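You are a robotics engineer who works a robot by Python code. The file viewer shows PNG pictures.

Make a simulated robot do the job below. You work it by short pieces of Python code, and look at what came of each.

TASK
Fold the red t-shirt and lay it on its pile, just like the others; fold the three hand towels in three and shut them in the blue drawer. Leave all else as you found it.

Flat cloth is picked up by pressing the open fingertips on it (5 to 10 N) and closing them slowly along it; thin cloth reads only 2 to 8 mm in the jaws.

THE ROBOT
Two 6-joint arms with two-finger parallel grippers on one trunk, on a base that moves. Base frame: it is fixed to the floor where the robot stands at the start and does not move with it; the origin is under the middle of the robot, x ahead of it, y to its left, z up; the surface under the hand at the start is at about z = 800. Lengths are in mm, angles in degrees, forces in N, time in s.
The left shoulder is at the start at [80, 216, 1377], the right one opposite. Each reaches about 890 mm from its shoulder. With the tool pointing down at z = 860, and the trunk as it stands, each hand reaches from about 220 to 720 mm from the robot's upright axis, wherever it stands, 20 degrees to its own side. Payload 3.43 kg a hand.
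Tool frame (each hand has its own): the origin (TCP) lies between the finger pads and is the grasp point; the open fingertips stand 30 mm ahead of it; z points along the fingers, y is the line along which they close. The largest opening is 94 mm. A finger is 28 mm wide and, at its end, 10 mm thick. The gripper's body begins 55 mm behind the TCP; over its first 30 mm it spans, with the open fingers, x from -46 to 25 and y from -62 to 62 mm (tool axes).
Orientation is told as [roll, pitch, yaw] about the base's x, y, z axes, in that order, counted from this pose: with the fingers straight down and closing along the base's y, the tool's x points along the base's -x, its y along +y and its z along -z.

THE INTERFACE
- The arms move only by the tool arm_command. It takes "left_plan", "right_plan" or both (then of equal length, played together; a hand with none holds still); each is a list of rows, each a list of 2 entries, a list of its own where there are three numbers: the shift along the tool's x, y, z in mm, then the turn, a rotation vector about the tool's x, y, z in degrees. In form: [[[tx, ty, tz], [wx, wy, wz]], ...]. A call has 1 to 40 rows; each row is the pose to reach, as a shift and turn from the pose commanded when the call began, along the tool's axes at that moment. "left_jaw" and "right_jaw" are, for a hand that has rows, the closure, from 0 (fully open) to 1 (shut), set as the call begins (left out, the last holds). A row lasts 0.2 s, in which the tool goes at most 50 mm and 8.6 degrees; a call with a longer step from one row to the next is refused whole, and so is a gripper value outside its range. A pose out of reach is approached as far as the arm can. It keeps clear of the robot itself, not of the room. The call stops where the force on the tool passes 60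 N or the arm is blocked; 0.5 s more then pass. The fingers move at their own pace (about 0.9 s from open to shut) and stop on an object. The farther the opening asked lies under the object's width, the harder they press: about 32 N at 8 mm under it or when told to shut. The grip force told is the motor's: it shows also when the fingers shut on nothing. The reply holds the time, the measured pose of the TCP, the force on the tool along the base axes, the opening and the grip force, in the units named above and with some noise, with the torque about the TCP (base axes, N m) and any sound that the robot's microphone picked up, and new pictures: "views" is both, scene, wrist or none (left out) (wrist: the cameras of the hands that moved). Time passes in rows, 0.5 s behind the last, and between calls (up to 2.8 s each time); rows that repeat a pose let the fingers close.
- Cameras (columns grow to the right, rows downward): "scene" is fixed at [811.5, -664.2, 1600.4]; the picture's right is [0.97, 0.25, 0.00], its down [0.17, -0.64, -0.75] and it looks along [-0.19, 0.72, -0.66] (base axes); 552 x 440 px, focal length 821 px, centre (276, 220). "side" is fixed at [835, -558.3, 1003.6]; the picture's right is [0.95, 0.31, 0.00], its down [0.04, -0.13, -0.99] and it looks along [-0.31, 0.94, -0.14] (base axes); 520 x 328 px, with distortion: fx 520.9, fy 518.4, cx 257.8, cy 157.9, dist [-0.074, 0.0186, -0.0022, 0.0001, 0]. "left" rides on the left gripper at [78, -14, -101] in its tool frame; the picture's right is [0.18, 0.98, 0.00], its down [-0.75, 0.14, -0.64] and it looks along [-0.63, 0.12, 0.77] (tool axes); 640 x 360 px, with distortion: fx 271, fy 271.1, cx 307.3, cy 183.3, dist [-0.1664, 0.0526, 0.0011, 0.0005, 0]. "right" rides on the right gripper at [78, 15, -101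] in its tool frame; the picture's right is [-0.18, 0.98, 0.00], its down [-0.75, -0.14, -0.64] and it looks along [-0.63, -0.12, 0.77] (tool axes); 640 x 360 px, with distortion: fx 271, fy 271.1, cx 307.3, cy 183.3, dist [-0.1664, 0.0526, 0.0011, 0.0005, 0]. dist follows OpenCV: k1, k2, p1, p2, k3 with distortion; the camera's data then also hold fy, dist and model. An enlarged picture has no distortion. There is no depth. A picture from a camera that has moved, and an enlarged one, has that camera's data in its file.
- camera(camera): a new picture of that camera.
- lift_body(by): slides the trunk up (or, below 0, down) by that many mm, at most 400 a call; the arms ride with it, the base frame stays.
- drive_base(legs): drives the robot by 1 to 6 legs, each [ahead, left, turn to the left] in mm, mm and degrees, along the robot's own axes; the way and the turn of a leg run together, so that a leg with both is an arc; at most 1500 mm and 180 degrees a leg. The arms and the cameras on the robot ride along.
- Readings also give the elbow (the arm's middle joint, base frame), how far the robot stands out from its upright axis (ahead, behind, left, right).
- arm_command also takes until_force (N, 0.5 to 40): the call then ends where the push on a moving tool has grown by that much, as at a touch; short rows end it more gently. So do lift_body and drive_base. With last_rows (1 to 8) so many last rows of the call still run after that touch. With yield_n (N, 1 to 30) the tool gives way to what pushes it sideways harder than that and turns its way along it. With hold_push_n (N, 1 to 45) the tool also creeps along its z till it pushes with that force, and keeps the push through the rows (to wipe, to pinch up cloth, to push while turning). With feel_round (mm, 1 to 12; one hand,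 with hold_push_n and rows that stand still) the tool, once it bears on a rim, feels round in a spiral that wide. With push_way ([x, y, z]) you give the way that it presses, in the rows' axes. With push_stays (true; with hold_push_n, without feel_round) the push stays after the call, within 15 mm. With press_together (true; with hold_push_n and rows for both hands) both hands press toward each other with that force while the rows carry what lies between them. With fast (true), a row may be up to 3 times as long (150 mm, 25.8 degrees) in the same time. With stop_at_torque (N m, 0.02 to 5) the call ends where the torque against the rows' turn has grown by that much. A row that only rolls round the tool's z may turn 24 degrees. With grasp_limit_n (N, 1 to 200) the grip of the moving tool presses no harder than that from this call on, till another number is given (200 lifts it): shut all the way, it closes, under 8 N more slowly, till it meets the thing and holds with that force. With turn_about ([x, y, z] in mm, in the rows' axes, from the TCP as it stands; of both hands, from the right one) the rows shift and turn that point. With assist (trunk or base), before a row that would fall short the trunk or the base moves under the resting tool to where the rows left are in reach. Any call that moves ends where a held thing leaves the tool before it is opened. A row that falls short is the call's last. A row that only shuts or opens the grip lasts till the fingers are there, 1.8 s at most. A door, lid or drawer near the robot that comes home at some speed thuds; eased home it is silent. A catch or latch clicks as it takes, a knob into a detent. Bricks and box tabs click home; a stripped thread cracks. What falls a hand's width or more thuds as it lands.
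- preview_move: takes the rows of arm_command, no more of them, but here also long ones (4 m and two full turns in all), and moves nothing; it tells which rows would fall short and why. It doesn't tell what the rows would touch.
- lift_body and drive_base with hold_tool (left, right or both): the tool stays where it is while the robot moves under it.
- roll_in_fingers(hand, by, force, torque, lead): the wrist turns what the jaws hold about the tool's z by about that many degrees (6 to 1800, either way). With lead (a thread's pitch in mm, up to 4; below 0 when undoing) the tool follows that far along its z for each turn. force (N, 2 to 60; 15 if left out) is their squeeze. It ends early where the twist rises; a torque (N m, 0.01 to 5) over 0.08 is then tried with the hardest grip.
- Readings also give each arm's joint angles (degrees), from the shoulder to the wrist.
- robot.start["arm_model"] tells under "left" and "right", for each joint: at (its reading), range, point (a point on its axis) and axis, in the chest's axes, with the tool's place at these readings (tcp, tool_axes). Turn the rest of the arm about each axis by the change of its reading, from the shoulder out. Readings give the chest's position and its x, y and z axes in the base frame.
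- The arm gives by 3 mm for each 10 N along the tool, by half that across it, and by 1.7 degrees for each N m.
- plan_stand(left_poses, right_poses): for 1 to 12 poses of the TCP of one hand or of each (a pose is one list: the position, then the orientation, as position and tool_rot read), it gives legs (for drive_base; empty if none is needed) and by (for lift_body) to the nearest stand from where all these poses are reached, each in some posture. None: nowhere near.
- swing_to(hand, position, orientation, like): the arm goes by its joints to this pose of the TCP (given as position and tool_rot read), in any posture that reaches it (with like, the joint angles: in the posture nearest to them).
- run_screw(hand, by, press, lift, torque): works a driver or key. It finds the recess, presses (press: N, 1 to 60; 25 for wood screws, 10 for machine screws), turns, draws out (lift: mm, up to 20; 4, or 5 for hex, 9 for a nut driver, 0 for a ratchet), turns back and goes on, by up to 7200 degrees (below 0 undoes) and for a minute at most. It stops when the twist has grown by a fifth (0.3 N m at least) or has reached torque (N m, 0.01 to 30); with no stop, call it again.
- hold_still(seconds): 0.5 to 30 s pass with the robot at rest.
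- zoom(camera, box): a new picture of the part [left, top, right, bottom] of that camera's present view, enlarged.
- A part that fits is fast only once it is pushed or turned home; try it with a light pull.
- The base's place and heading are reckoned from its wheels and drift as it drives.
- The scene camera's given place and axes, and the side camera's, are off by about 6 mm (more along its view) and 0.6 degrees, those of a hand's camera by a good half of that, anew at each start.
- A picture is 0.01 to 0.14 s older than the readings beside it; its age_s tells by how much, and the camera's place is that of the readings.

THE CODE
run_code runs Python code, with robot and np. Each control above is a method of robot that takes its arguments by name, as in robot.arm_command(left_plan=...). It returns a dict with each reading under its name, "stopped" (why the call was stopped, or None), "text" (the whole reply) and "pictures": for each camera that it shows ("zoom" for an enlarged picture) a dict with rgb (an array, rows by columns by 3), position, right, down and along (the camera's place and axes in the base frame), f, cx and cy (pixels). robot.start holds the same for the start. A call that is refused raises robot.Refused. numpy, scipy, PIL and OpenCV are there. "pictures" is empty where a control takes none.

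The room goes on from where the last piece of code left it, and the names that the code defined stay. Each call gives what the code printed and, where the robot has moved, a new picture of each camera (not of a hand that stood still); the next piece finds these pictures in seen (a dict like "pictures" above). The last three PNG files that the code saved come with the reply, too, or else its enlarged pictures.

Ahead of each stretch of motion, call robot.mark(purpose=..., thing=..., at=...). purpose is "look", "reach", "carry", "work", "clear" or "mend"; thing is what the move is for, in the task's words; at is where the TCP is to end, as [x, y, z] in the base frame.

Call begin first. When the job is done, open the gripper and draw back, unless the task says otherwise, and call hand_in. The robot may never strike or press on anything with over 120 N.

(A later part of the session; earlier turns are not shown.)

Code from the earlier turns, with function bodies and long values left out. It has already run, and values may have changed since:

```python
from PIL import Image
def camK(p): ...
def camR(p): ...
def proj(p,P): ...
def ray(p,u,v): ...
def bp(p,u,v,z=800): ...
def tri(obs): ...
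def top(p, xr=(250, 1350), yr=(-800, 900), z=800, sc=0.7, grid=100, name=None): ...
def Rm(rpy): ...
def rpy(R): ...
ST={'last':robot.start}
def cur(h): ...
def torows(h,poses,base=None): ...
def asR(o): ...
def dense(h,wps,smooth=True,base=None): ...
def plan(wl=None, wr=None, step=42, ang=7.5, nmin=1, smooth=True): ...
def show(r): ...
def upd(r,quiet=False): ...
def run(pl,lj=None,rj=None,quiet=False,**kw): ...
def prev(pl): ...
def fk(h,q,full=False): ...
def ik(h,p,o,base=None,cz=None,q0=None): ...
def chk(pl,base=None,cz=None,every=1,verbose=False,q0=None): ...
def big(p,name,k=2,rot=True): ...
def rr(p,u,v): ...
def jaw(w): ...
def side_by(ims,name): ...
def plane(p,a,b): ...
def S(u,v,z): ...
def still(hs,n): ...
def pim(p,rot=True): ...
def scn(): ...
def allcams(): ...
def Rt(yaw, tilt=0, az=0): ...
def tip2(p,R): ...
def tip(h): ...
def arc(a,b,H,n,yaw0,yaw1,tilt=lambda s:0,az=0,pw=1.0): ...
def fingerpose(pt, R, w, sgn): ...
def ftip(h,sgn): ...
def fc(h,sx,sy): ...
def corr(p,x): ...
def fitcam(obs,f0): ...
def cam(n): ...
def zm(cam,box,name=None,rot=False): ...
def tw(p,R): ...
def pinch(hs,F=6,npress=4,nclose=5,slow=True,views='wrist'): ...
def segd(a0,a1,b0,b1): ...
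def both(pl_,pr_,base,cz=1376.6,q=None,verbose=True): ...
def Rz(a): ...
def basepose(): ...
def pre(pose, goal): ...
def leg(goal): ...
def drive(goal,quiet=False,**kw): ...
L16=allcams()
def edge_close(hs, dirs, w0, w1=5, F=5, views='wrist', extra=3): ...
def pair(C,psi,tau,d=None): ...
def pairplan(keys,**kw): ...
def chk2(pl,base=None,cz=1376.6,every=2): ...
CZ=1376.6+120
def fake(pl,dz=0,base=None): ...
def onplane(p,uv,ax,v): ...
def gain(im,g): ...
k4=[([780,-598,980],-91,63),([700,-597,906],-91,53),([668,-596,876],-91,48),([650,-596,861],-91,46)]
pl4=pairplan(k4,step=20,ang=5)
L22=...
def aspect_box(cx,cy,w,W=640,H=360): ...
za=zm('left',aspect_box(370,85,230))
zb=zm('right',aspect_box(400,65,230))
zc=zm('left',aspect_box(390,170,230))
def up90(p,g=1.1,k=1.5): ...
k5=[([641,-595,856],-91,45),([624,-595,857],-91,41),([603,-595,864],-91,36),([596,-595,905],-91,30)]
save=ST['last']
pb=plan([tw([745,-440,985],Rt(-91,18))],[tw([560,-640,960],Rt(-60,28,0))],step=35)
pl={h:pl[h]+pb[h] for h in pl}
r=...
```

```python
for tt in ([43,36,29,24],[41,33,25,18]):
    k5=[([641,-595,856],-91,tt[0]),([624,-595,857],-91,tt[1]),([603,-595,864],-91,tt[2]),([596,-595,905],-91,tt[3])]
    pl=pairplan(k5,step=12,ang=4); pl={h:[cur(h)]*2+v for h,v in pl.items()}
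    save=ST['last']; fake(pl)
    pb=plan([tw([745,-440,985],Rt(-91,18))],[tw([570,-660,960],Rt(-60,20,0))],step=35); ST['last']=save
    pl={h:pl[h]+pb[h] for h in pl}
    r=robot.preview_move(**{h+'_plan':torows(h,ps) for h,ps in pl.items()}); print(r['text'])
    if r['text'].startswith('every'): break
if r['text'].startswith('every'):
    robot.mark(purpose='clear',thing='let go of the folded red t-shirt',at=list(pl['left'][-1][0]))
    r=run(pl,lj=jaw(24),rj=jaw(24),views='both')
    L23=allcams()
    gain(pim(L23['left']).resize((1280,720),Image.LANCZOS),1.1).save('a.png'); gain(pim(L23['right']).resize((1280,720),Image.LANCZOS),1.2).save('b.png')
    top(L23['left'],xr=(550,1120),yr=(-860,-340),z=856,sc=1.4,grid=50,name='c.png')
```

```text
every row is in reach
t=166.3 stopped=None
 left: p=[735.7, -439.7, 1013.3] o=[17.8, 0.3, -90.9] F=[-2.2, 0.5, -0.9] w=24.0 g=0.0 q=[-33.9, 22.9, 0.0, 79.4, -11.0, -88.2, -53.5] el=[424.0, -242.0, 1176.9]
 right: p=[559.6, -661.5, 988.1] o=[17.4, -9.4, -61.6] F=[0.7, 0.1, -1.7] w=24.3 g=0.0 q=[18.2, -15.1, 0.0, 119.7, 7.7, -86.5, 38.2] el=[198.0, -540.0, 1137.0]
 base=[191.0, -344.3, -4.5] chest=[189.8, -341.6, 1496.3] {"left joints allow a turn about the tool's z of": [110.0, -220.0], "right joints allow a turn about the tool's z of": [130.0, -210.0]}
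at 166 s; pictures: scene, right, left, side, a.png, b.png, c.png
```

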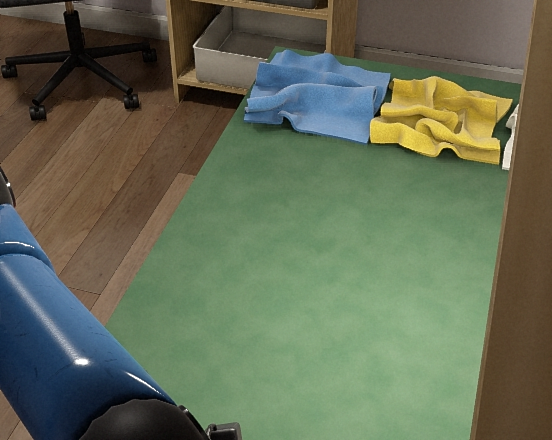

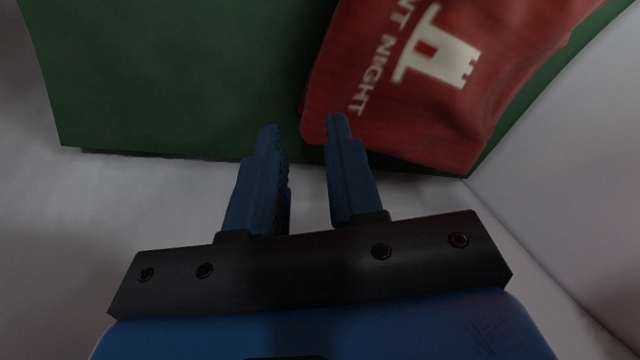

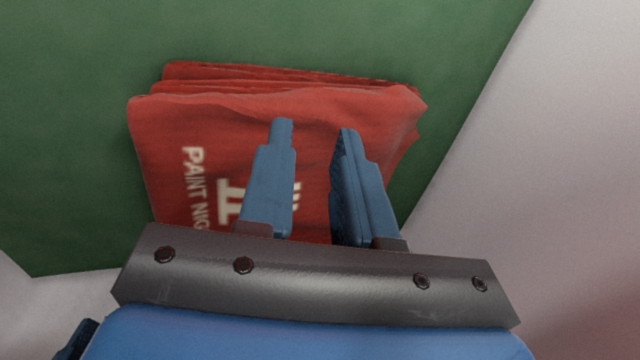

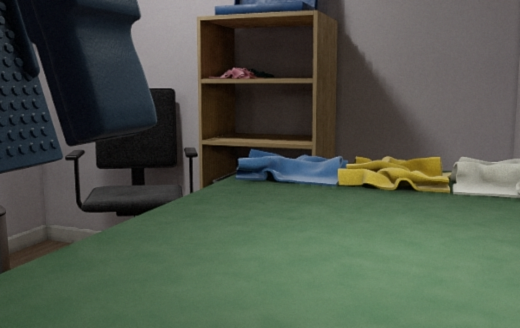

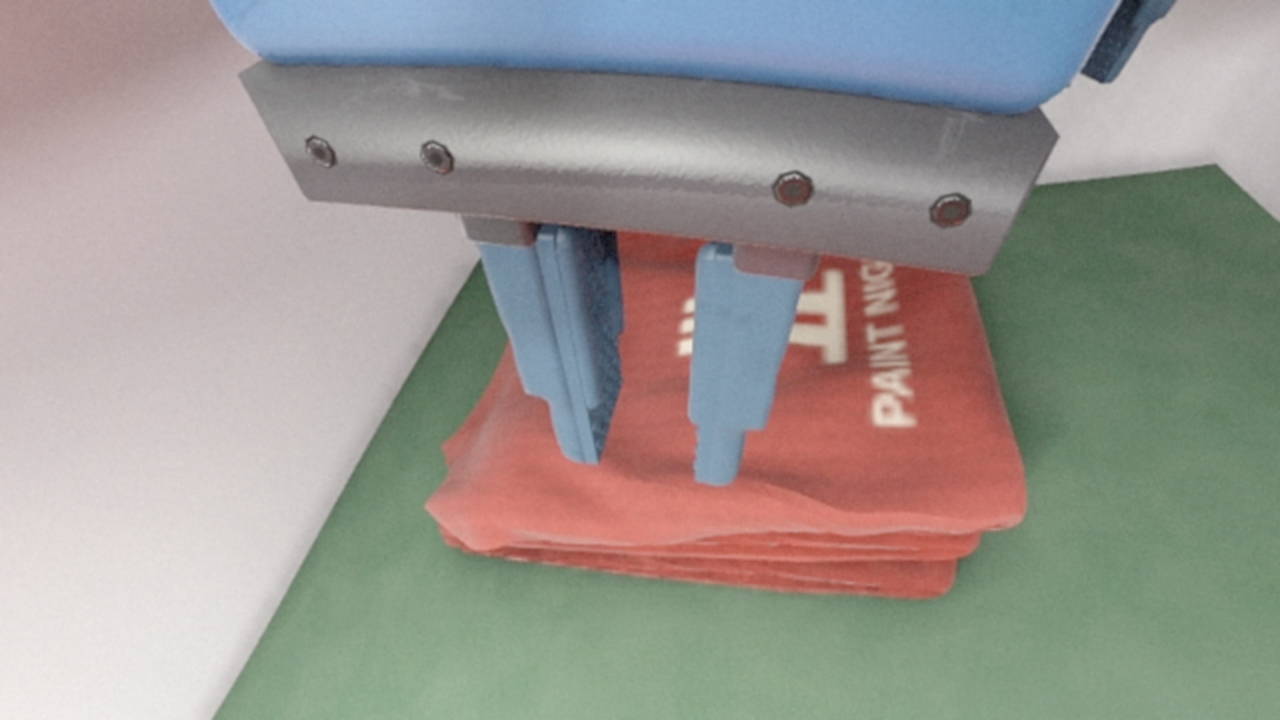

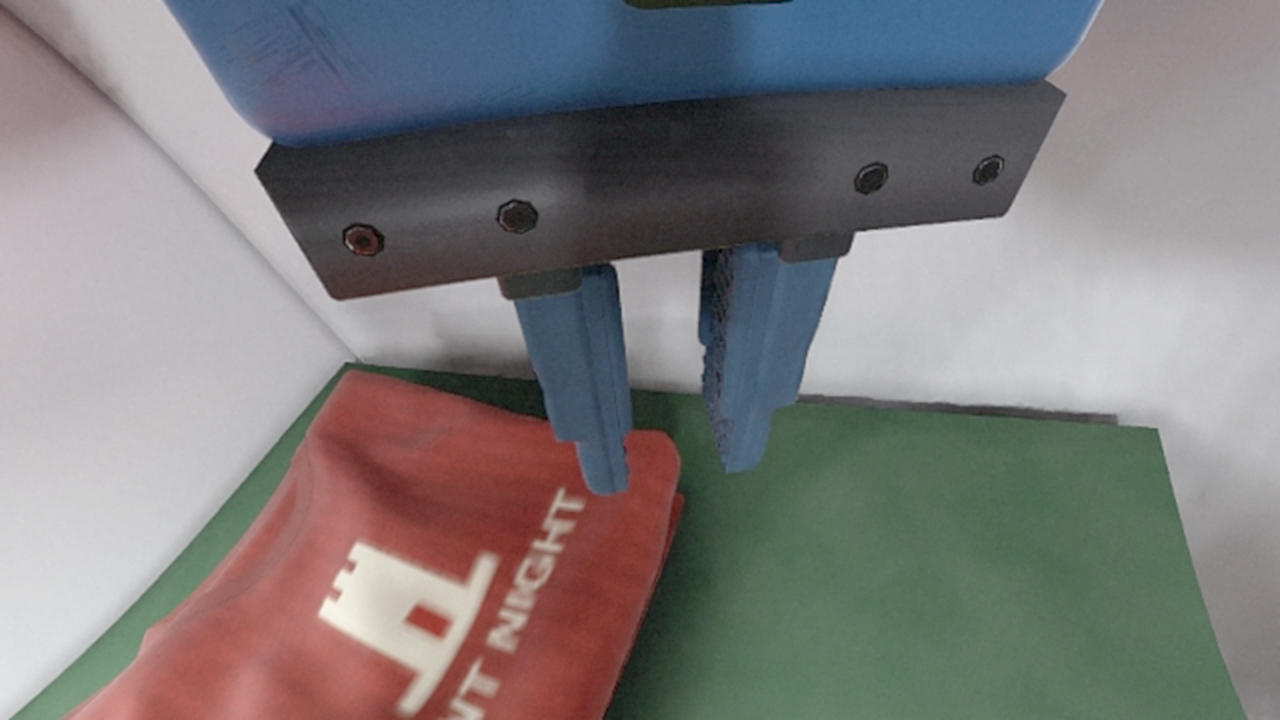

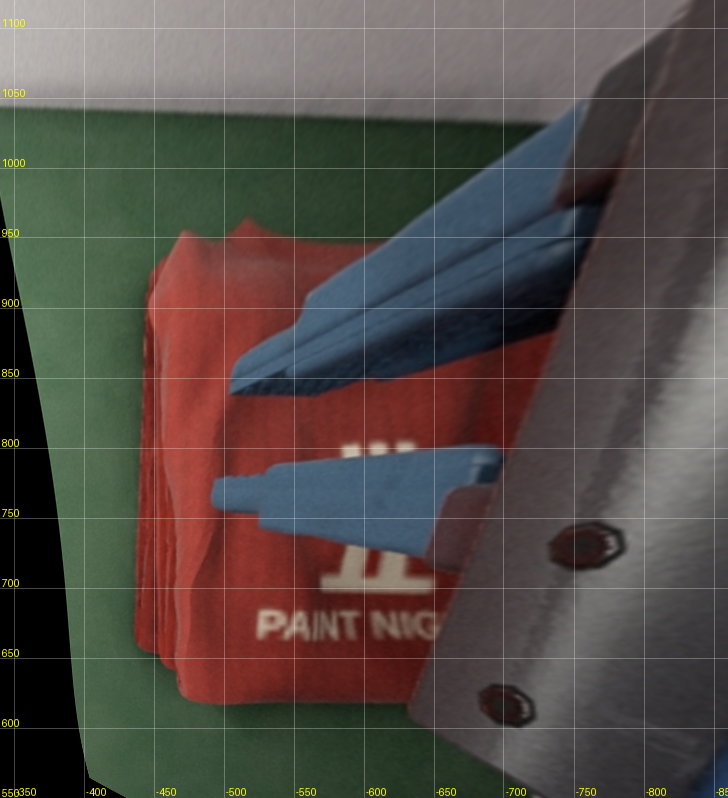

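```python
l_,r_=L23['left'],L23['right']
top(r_,xr=(550,1120),yr=(-860,-340),z=856,sc=1.4,grid=50,name='c.png')
def rb(p,u,v): return (p,639.5-u/2,359.5-v/2)
print('base left',tri([rb(l_,846,363),rb(r_,412,716)]))
print('tower left top',tri([rb(l_,679,355),rb(r_,318,615)]))
print('collar left tip',tri([rb(l_,442,447),rb(r_,146,633)]))
za=zm('left',aspect_box(380,110,150)); zb=zm('left',aspect_box(200,110,190)); side_by([gain(pim(za),1.1),gain(pim(zb),1.1)],'a.png')
print('lump',tri([(l_,427,106),(L22['left'],468,68)]),tri([(l_,400,85),(L22['left'],452,58)]))
```

```text
base left (array([ 695.8, -563.3,  859.5]), [2.122849083403755, 2.1228490834037004])
tower left top (array([ 799.3, -581.4,  855.8]), [2.7375588699828644, 2.7375588699823608])
collar left tip (array([ 976.8, -522.7,  839.2]), [3.4699379274588034, 3.469937927458531])
lump (array([ 947.1, -465.6,  862.3]), [1.8879559658862821, 1.8879559658864522]) (array([ 908.4, -452.5,  846.6]), [2.276081277778989, 2.2760812777788924])
at 166 s; pictures: c.png, a.png
```

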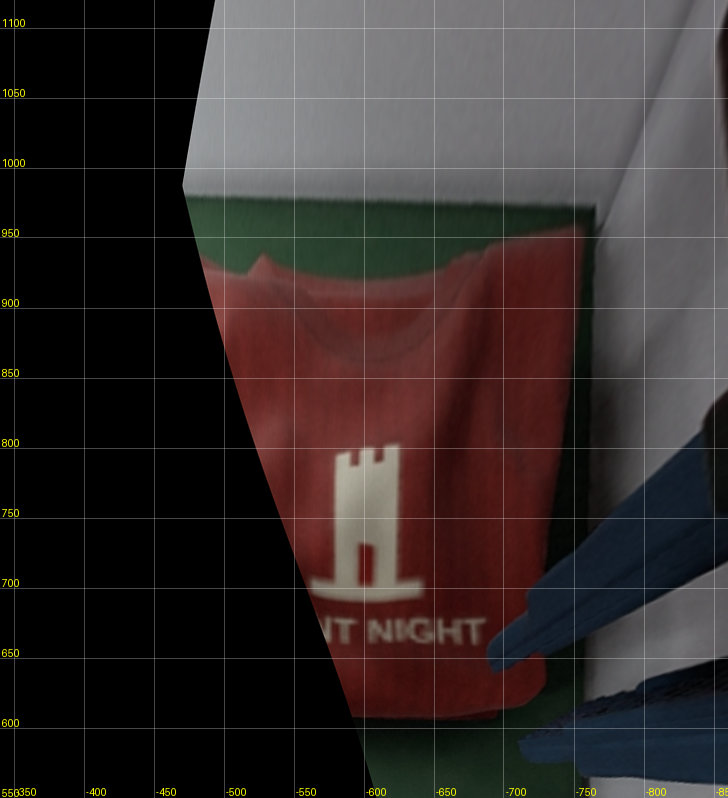

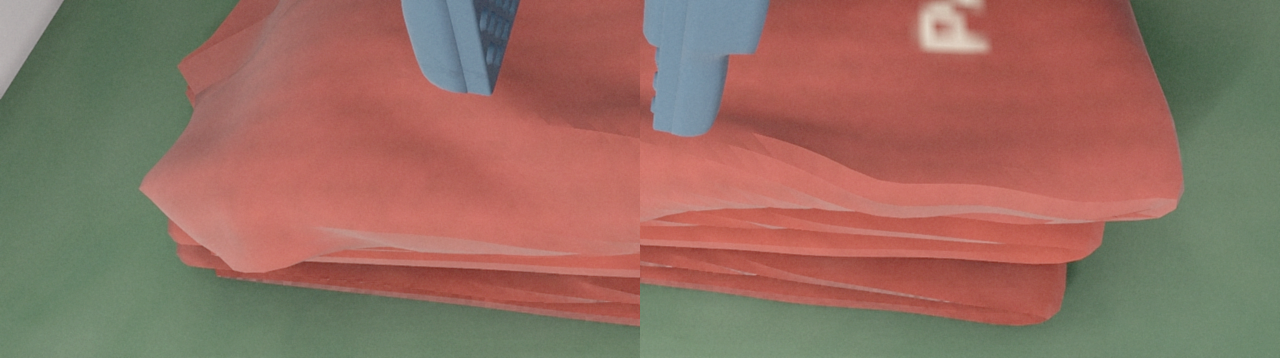

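```python
zs=zm('scene',aspect_box(320,100,170,552,440)); zs2=zm('scene',aspect_box(440,115,170,552,440)); side_by([pim(zs,False),pim(zs2,False)],'a.png')
zd=zm('side',aspect_box(292,168,125,520,328)); zd2=zm('side',aspect_box(395,172,125,520,328)); side_by([pim(zd,False),pim(zd2,False)],'b.png')
side_by([top(L16['left'],xr=(400,750),yr=(400,750),z=805,sc=1.7,grid=50),top(L16['right'],xr=(650,1200),yr=(380,750),z=805,sc=1.4,grid=50)],'c.png')
```

```text
at 166 s; pictures: a.png, b.png, c.png
```

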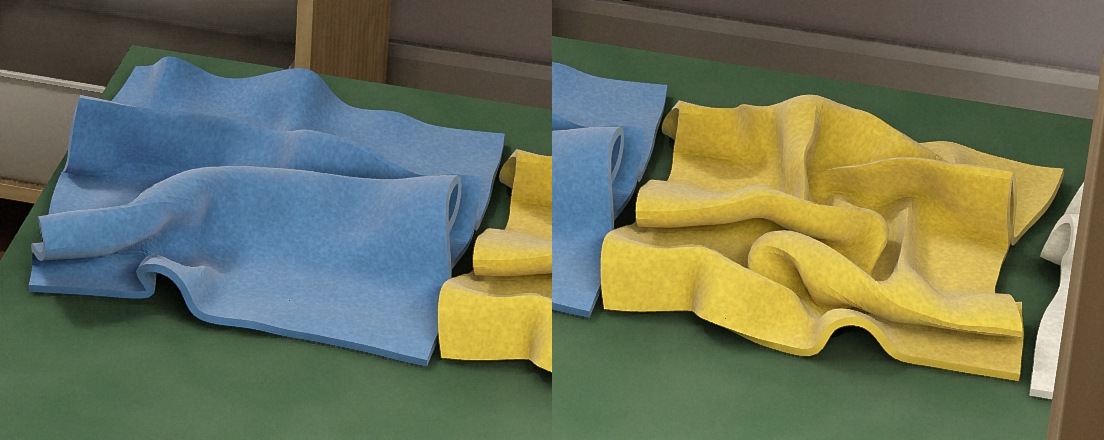

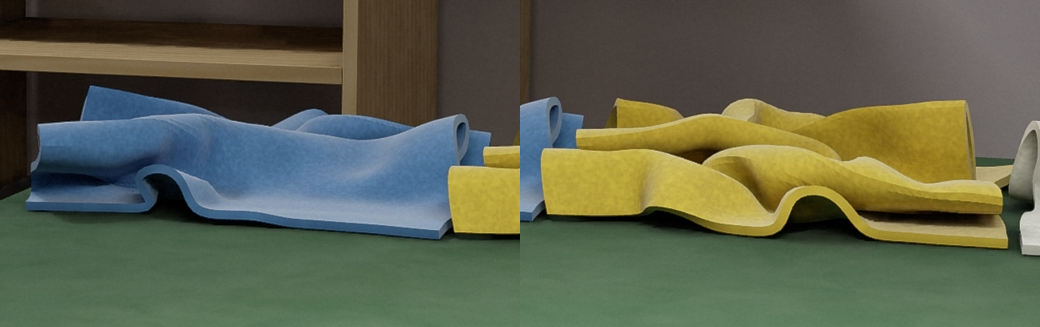

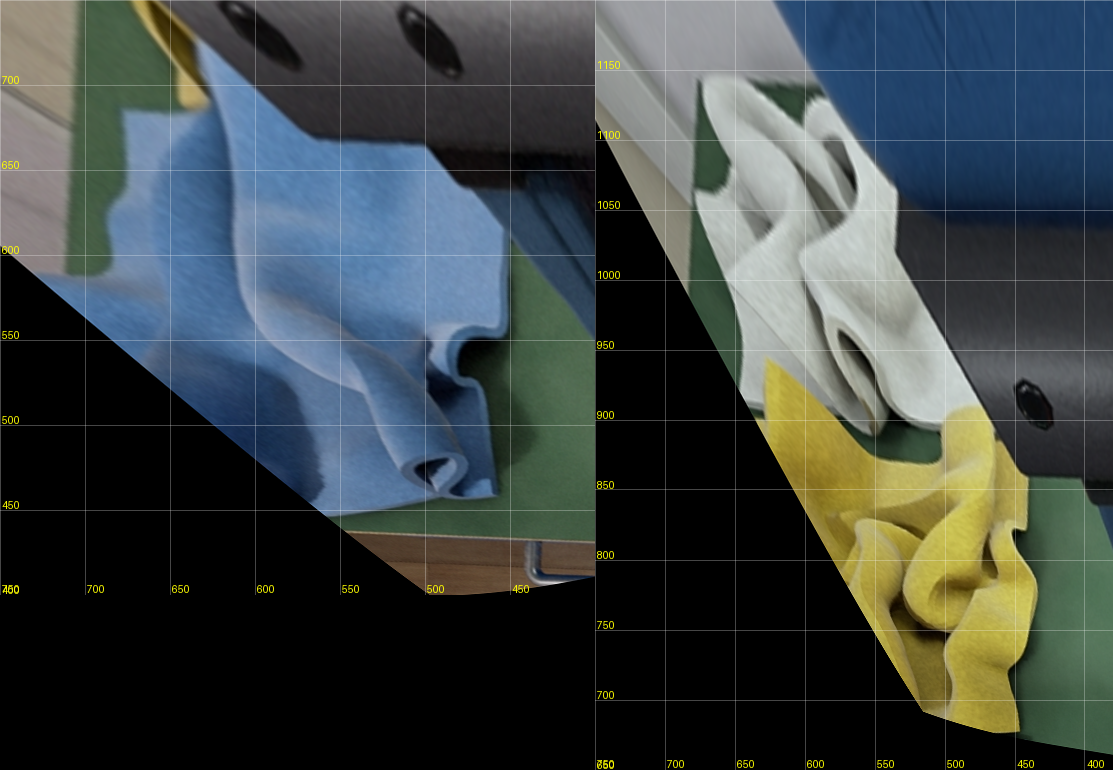

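```python
G=[195,250,25]
pl=plan([pre(tw([470,450,936],Rt(-2)),G)],[pre(tw([665,440,936],Rt(-2)),G)]); chk2(pl,cz=CZ,every=3); print(leg(G))
r=robot.preview_move(**{h+'_plan':torows(h,ps) for h,ps in pl.items()}); print(r['text'])
```

```text
0 [ 713. -425. 1008.] err 0 0 gap 233 [-34.  19.  85. -11. -92. -47.] [ 11. -13. 118.   5. -88.  42.]
3 [ 644. -380.  992.] err 0 0 gap 138 [-34.   9.  97.  -8. -99. -28.] [ -6.  -4. 109.   1. -94.  49.]
6 [ 575. -335.  977.] err 0 0 gap 86 [ -32.   -2.  107.   -4. -103.   -9.] [-18.   8.  94.  -0. -98.  51.]
8 [ 529. -306.  966.] err 0 0 gap 117 [ -31.   -9.  113.    0. -103.    4.] [-24.  18.  80.  -0. -98.  51.]
[110.90901037918502, 590.6055959220486, 29.500000000000004]
every row is in reach
at 166 s; pictures: scene, side
```

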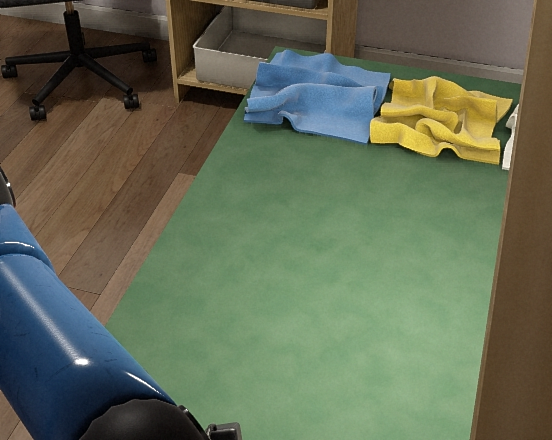

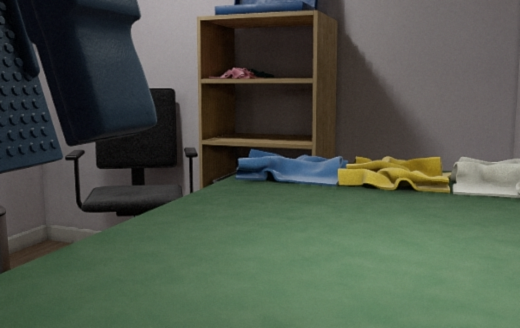

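```python
def legs_to(goals):
    save=ST['last']; out=[]
    for g in goals:
        out.append(leg(g)); d=dict(ST['last']); d['robot x, y, heading']=list(g); ST['last']=d
    ST['last']=save; return out
a=pre(tw([470,450,936],Rt(-2)),G); b=pre(tw([665,440,936],Rt(-2)),G)
pl=plan([([610,-340,985],Rt(-55,8)),a],[([640,-560,980],Rt(-45,8)),b]); chk2(pl,cz=CZ,every=3)
robot.mark(purpose='reach',thing='blue hand towel',at=[665,440,910])
run(pl,lj=jaw(42),rj=jaw(42),quiet=True)
r=upd(robot.drive_base(legs=legs_to([[186,100,-4.5],G])),quiet=True); print(r['stopped'])
r=upd(robot.lift_body(by=-56))
L24=allcams()
side_by([top(L24['left'],xr=(400,750),yr=(350,700),z=805,sc=1.8,grid=50),top(L24['right'],xr=(550,900),yr=(350,700),z=805,sc=1.8,grid=50)],'a.png')
```

```text
0 [ 709. -415. 1007.] err 0 0 gap 245 [-33.  17.  87. -10. -92. -48.] [ 14. -12. 118.   6. -89.  40.]
3 [ 635. -355.  991.] err 0 0 gap 186 [-31.   5. 102.  -6. -98. -28.] [ -1.  -3. 109.   1. -95.  44.]
6 [ 565. -318.  974.] err 0 0 gap 131 [ -30.   -5.  110.   -2. -102.   -8.] [-15.   9.  94.  -0. -99.  48.]
8 [ 529. -306.  966.] err 0 0 gap 117 [ -31.   -9.  113.    0. -103.    4.] [-24.  18.  80.  -0. -98.  51.]
None
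t=175.1 stopped=None
 left: p=[471.9, 453.1, 911.0] o=[0.0, 0.0, -2.4] F=[-0.2, -1.1, 1.6] w=42.0 g=0.1 q=[-30.9, -8.9, 0.0, 112.6, 0.0, -103.7, 4.0] el=[157.0, 488.0, 1077.0]
 right: p=[665.7, 441.2, 910.7] o=[0.1, -0.2, -2.1] F=[-0.9, 1.9, 1.6] w=42.3 g=0.1 q=[-23.7, 17.8, 0.0, 80.4, -0.1, -98.1, 50.3] el=[452.0, 203.0, 1107.0]
 base=[191.8, 257.8, 24.5] chest=[192.6, 256.8, 1440.7]
at 175 s; pictures: scene, right, left, side, a.png
```

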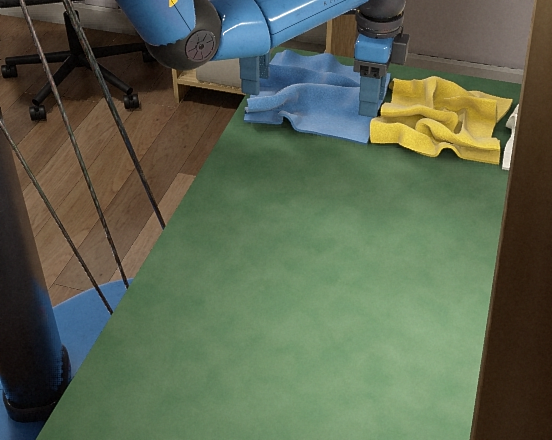

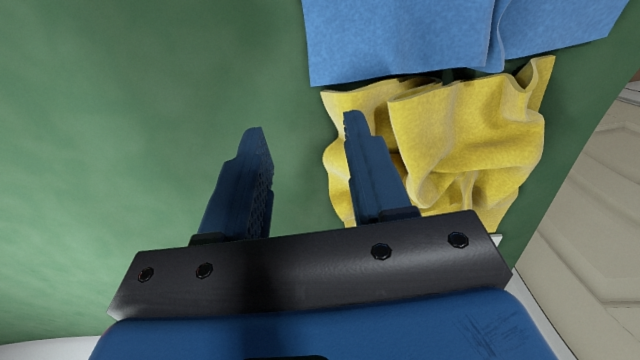

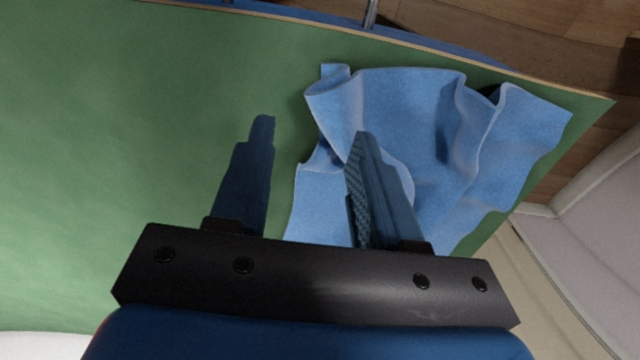

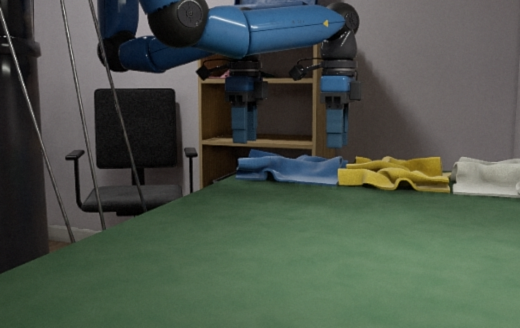

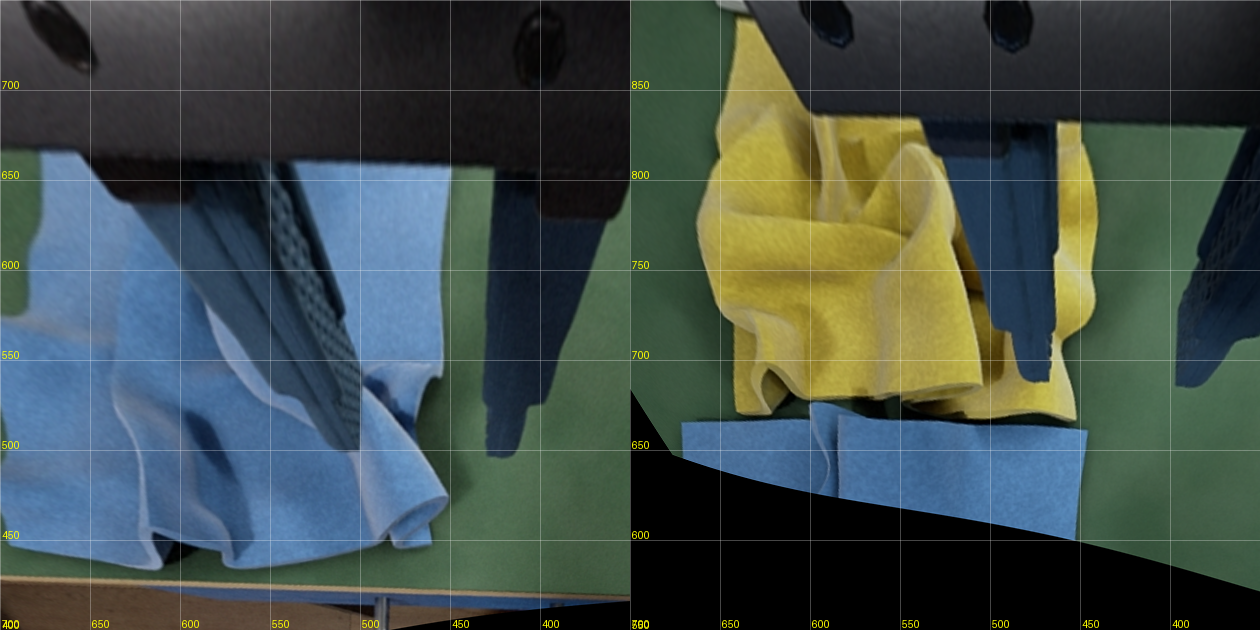

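```python
robot.mark(purpose='reach',thing='blue hand towel',at=[650,660,900])
r=drive([195,410,24.5],quiet=True); print(r['stopped'],r['robot x, y, heading'])
r=run(plan([tw([468,680,872],Rt(-2))],[tw([655,658,872],Rt(-2))]),views='wrist')
L24=allcams()
side_by([top(L24['left'],xr=(400,650),yr=(550,800),z=805,sc=2.4,grid=50),top(L24['right'],xr=(560,810),yr=(520,770),z=805,sc=2.4,grid=50)],'a.png')
```

```text
None [198.7, 404.5, 24.7]
t=178.6 stopped=None
 left: p=[467.8, 680.2, 902.5] o=[0.0, 0.1, -2.3] F=[-0.6, -0.5, 0.4] w=42.0 g=0.0 q=[-15.6, -9.8, 0.0, 111.9, 0.0, -102.1, -11.3] el=[154.0, 630.0, 1077.0]
 right: p=[654.8, 657.9, 902.5] o=[0.0, -0.1, -2.0] F=[-1.6, 1.0, 0.4] w=42.3 g=0.1 q=[-29.9, 25.8, 0.0, 66.7, -0.1, -92.4, 56.5] el=[469.0, 398.0, 1131.0]
 base=[198.7, 404.1, 24.7] chest=[196.1, 404.8, 1440.7] {"left joints allow a turn about the tool's z of": [160.0, -180.0], "right joints allow a turn about the tool's z of": [110.0, -220.0]}
at 179 s; pictures: scene, right, left, side, a.png
```

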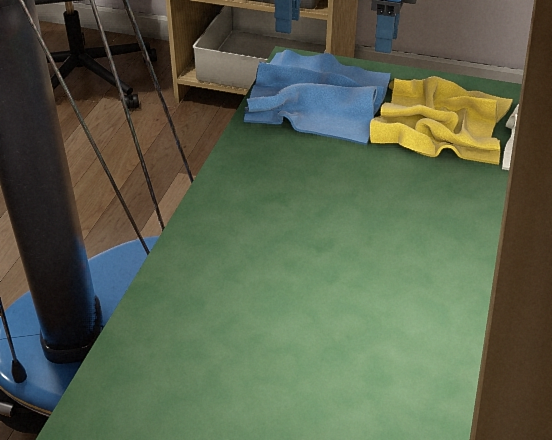

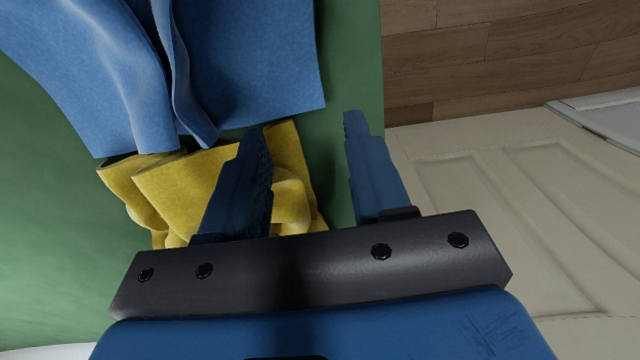

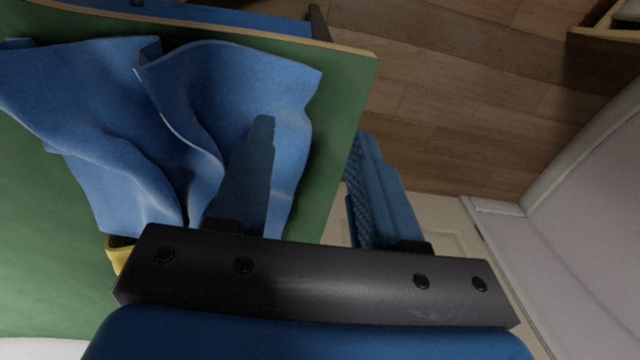

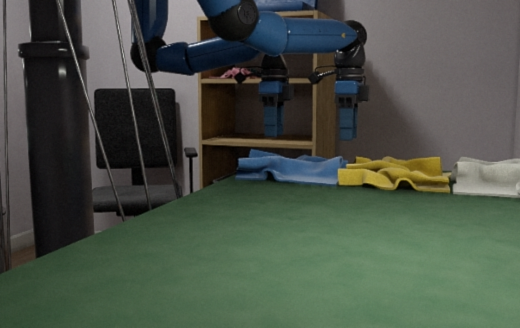

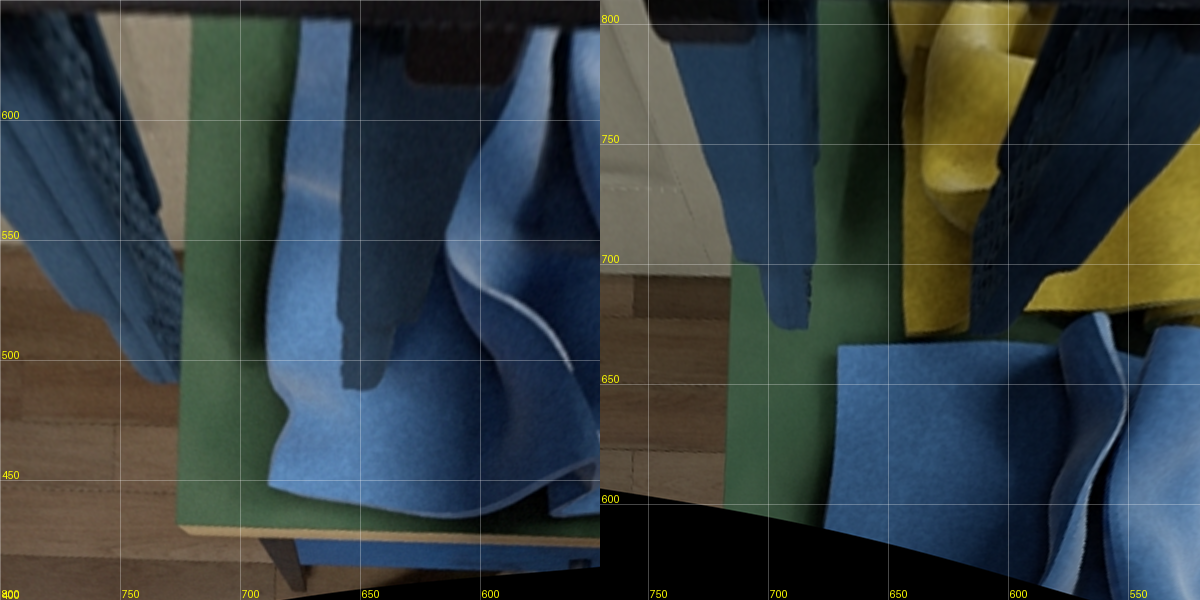

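```python
def pv(pl):
    r=robot.preview_move(**{h+'_plan':torows(h,ps) for h,ps in pl.items()}); ok=r['text'].startswith('every')
    if not ok: print(r['text'])
    return ok
def zz(name='a.png'):
    a=zm('left',[200,50,440,185]); b=zm('right',[180,50,420,185]); side_by([pim(a),pim(b)],name)
Rg=Rt(-2,5,-92)
gL=tw([463,673,807],Rg); gR=tw([650,657,807],Rg)
pl=plan([(gL[0]+[0,0,28],Rg),gL],[(gR[0]+[0,0,28],Rg),gR],step=20)
if pv(pl):
    robot.mark(purpose='reach',thing='blue hand towel',at=list(gR[0]))
    run(pl,quiet=True)
    robot.mark(purpose='work',thing='pinch the blue hand towel',at=list(gR[0]+[0,-18,-4]))
    r=run(still(['left','right'],6),hold_push_n=6,quiet=True); print(r['left_position'],r['left_wrist_force'],r['right_position'],r['right_wrist_force'])
    r=edge_close(['left','right'],{'left':[0,-1,0.09],'right':[0,-1,0.09]},42,5,F=6)
    zz()
```

```text
[463.8, 673.8, 832.5] [-0.7, 2.9, 5.3] [649.7, 658.3, 832.6] [-0.4, -1.3, 6.8]
t=183.9 stopped=None
 left: p=[463.0, 654.3, 833.3] o=[-4.9, -0.1, -1.7] F=[0.8, 1.4, 5.2] w=5.1 g=32.1 q=[-17.1, -10.5, 0.0, 99.9, 4.8, -90.1, -9.3] el=[149.0, 630.0, 1078.0]
 right: p=[650.1, 638.7, 833.2] o=[-5.1, 0.1, -2.1] F=[-0.7, -2.0, 6.1] w=4.2 g=7.3 q=[-30.1, 28.6, 0.0, 49.2, -2.7, -82.2, 57.3] el=[477.0, 410.0, 1140.0]
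 base=[198.7, 404.0, 24.7] chest=[194.9, 404.1, 1440.7] {"left joints allow a turn about the tool's z of": [160.0, -180.0], "right joints allow a turn about the tool's z of": [110.0, -230.0]}
at 184 s; pictures: scene, right, left, side, a.png
```

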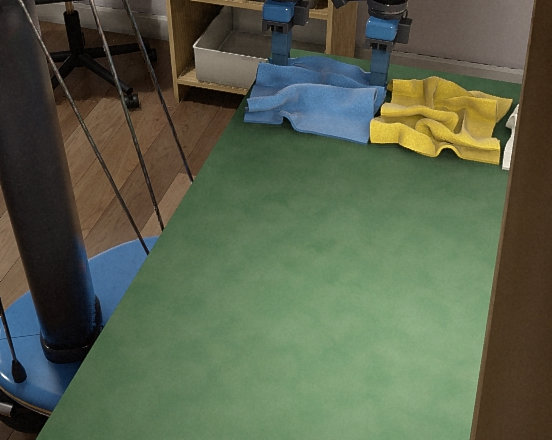

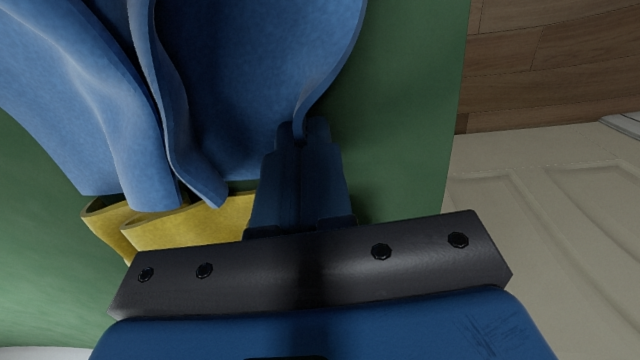

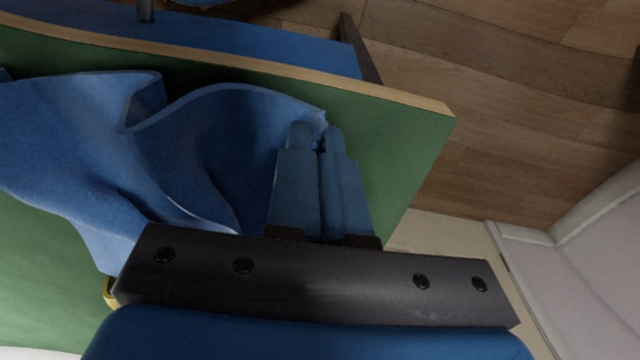

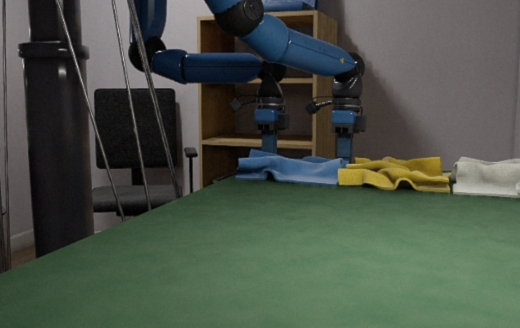

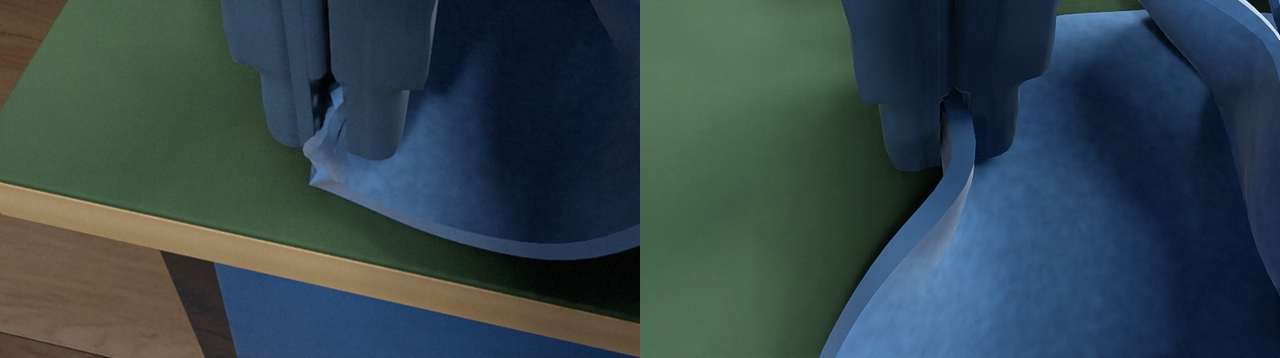

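```python
tl,tr=tip('left'),tip('right'); print(tl,tr)
o=Rt(-2)
wl=[tw([461,645,835],Rt(-2,2,-92)),tw([455,590,905],o),tw([452,520,932],o),tw([456,440,934],o)]
wr=[tw([651,632,835],Rt(-2,2,-92)),tw([657,580,905],o),tw([661,512,932],o),tw([667,432,934],o)]
pl=plan(wl,wr,step=22)
if pv(pl):
    robot.mark(purpose='work',thing='spread out the blue hand towel',at=list(wr[-1][0]))
    r=run(pl,lj=1,rj=1,views='both')
    zd=zm('side',aspect_box(290,140,220,520,328),'c.png')
```

```text
[463.  651.7 803.4] [650.  636.  803.3]
t=187.1 stopped=None
 left: p=[456.2, 440.3, 961.2] o=[0.0, 0.0, -2.1] F=[0.0, -0.2, 0.0] w=4.6 g=32.4 q=[-59.6, -0.9, 0.0, 113.6, -0.1, -112.7, 32.9] el=[204.0, 616.0, 1078.0]
 right: p=[666.7, 432.1, 960.9] o=[0.0, 0.2, -2.0] F=[-0.4, 1.4, -1.0] w=4.1 g=5.9 q=[-6.9, 2.8, 0.0, 109.4, 0.1, -112.4, 33.6] el=[405.0, 271.0, 1081.0]
 base=[198.8, 404.0, 24.7] chest=[196.0, 405.0, 1440.7] {"left joints allow a turn about the tool's z of": [200.0, -60.0], "right joints allow a turn about the tool's z of": [130.0, -200.0]}
at 187 s; pictures: scene, right, left, side, c.png
```

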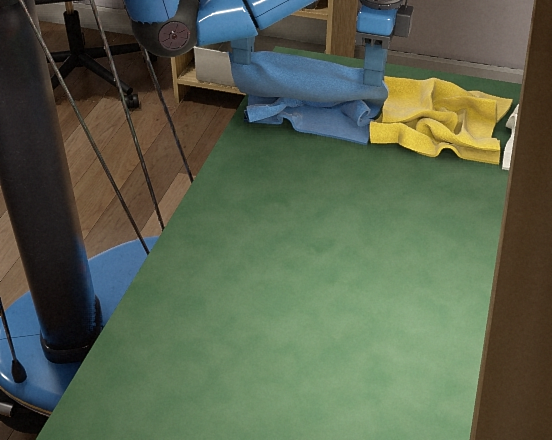

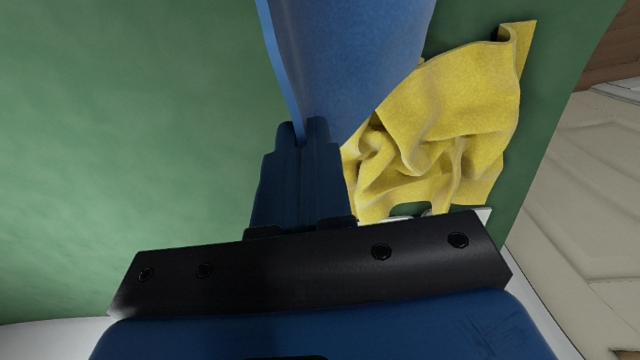

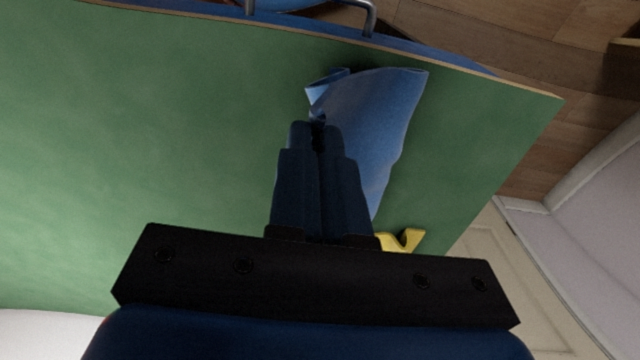

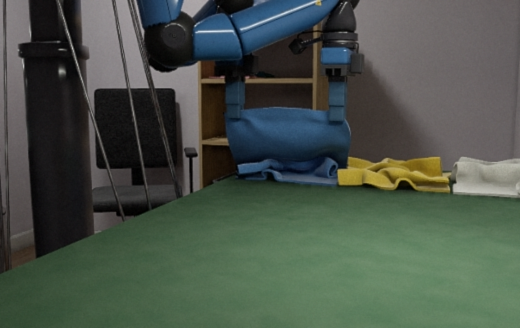

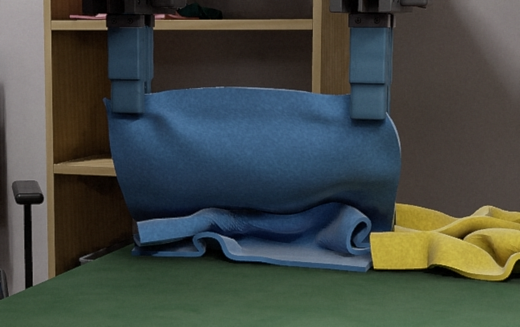

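```python
robot.mark(purpose='work',thing='spread out the blue hand towel',at=[655,-110,961])
r=drive([186,-140,24.7])
L25=allcams()
top(L25['scene'],xr=(350,900),yr=(-250,450),z=805,sc=1.4,grid=50,name='a.png')
```

```text
t=191.6 stopped=None
 left: p=[447.6, -98.9, 961.8] o=[0.0, 0.0, -1.8] F=[1.1, -1.8, -2.8] w=4.6 g=32.0 q=[-59.6, -0.9, 0.0, 113.7, 0.0, -112.8, 32.8] el=[195.0, 75.0, 1078.0]
 right: p=[658.0, -106.1, 961.0] o=[0.0, -0.2, -1.7] F=[-1.4, -0.3, 1.2] w=4.1 g=5.6 q=[-7.0, 2.6, 0.0, 109.6, -0.1, -112.0, 33.7] el=[396.0, -270.0, 1080.0]
 base=[182.2, -138.7, 25.2] chest=[187.3, -135.5, 1440.7]
at 192 s; pictures: scene, right, left, side, a.png
```

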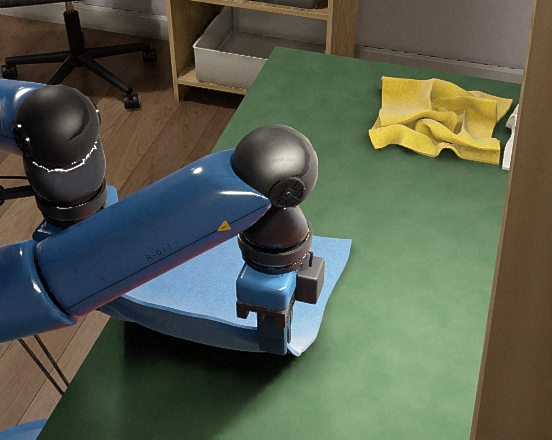

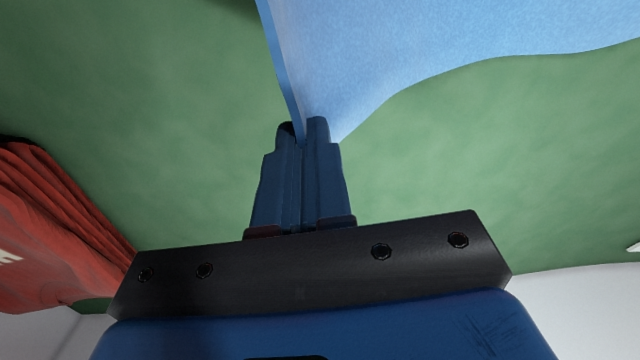

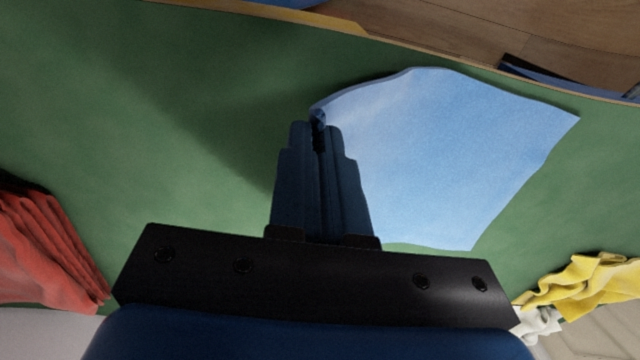

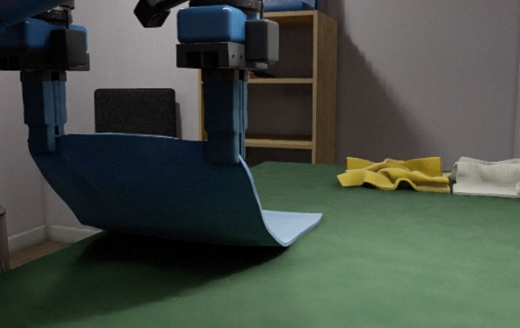

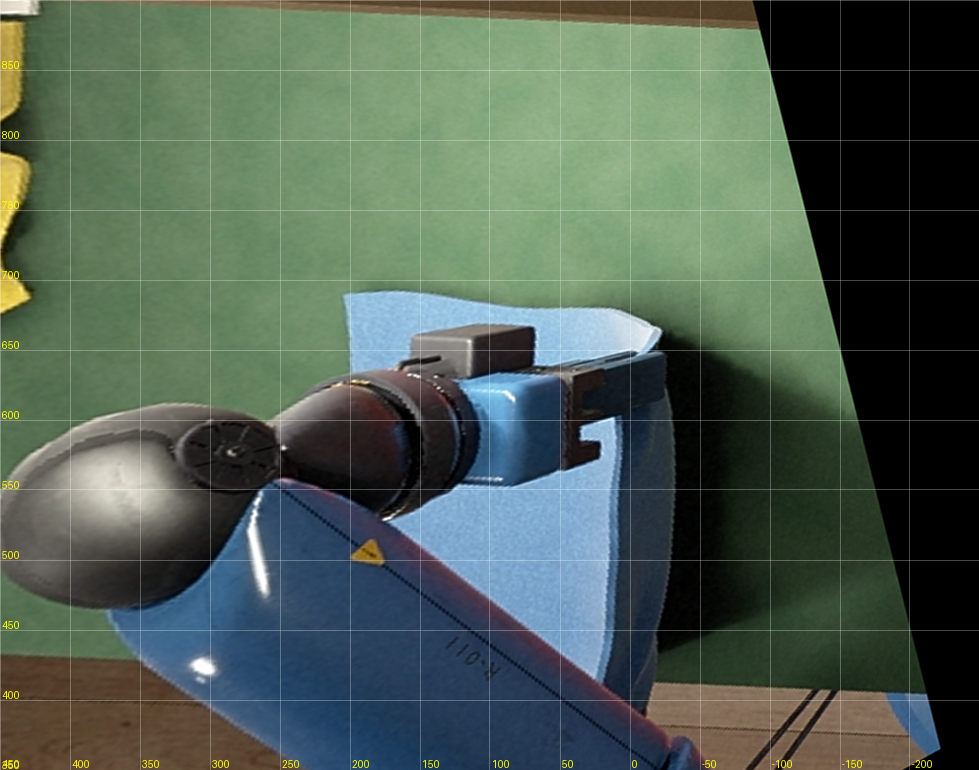

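```python
l_,r_=L25['left'],L25['right']
print('end near',bp(l_,579,117,804),'end far',bp(l_,472,249,804),'scene far',bp(L25['scene'],352,239,804))
print('near edge',bp(l_,500,88,804),bp(l_,445,68,804))
print('far edge',[bp(r_,*uv,804) for uv in [(639,34),(560,56),(520,54)]])
# far edge profile from the side camera, taken in the plane x=const
zd=zm('side',aspect_box(275,195,170,520,328),'c.png')
top(l_,xr=(380,780),yr=(-150,300),z=804,sc=1.8,grid=50,name='a.png')
print(tip('left'),tip('right'),proj(L25['side'],tip('right')),proj(L25['scene'],tip('right')))
```

```text
end near [435.6 217.  804. ] end far [684.  222.1 804. ] scene far [690.4 205.4 804. ]
near edge [424.6 100.3 804. ] [418.6  31.8 804. ]
far edge [array([681.2, 201. , 804. ]), array([684.4, 143.5, 804. ]), array([675.3, 102.3, 804. ])]
[447.6 -98.9 931.8] [ 658.1 -106.1  931. ] [226.3 159. ] [274.9 338.1]
at 192 s; pictures: c.png, a.png
```

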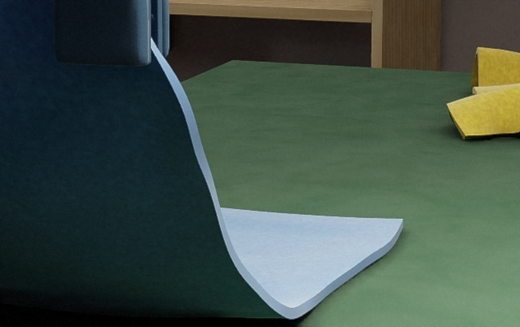

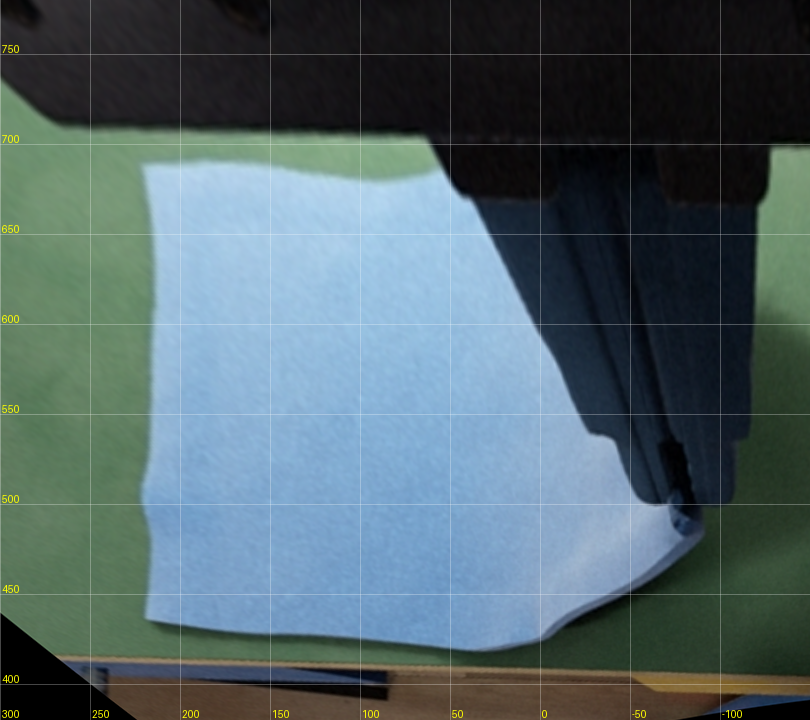

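```python
def line2(keys,xl,xr,yaw=-2,dy=0):
    return [tw([xl,y,z],Rt(yaw)) for y,z in keys],[tw([xr,y+dy,z],Rt(yaw)) for y,z in keys]
wl,wr=line2([(-88,908),(-45,900),(5,872),(37,836),(45,819)],442,654,-1,0)
pl=plan(wl,wr,step=16)
if pv(pl):
    robot.mark(purpose='work',thing='fold the blue hand towel in three',at=list(wr[-1][0]))
    r=run(pl,views='both')
    L25=allcams()
    top(L25['left'],xr=(380,780),yr=(-150,300),z=806,sc=1.8,grid=50,name='a.png')
    zd=zm('side',aspect_box(200,230,260,520,328),'c.png')
```

```text
t=194.6 stopped=None
 left: p=[441.6, 44.5, 849.0] o=[-0.1, 0.0, -1.3] F=[0.5, -1.1, 1.9] w=4.6 g=31.5 q=[-34.9, -12.4, 0.0, 104.7, 0.0, -92.2, 8.7] el=[127.0, 99.0, 1079.0]
 right: p=[654.1, 44.8, 848.8] o=[0.0, -0.2, -1.2] F=[-0.7, 1.2, 0.8] w=4.1 g=5.7 q=[-23.7, 17.1, 0.0, 70.3, -0.1, -87.3, 49.8] el=[444.0, -192.0, 1105.0]
 base=[182.2, -139.0, 25.2] chest=[187.4, -136.6, 1440.7] {"left joints allow a turn about the tool's z of": [180.0, -160.0], "right joints allow a turn about the tool's z of": [120.0, -220.0]}
at 195 s; pictures: scene, right, left, side, a.png, c.png
```

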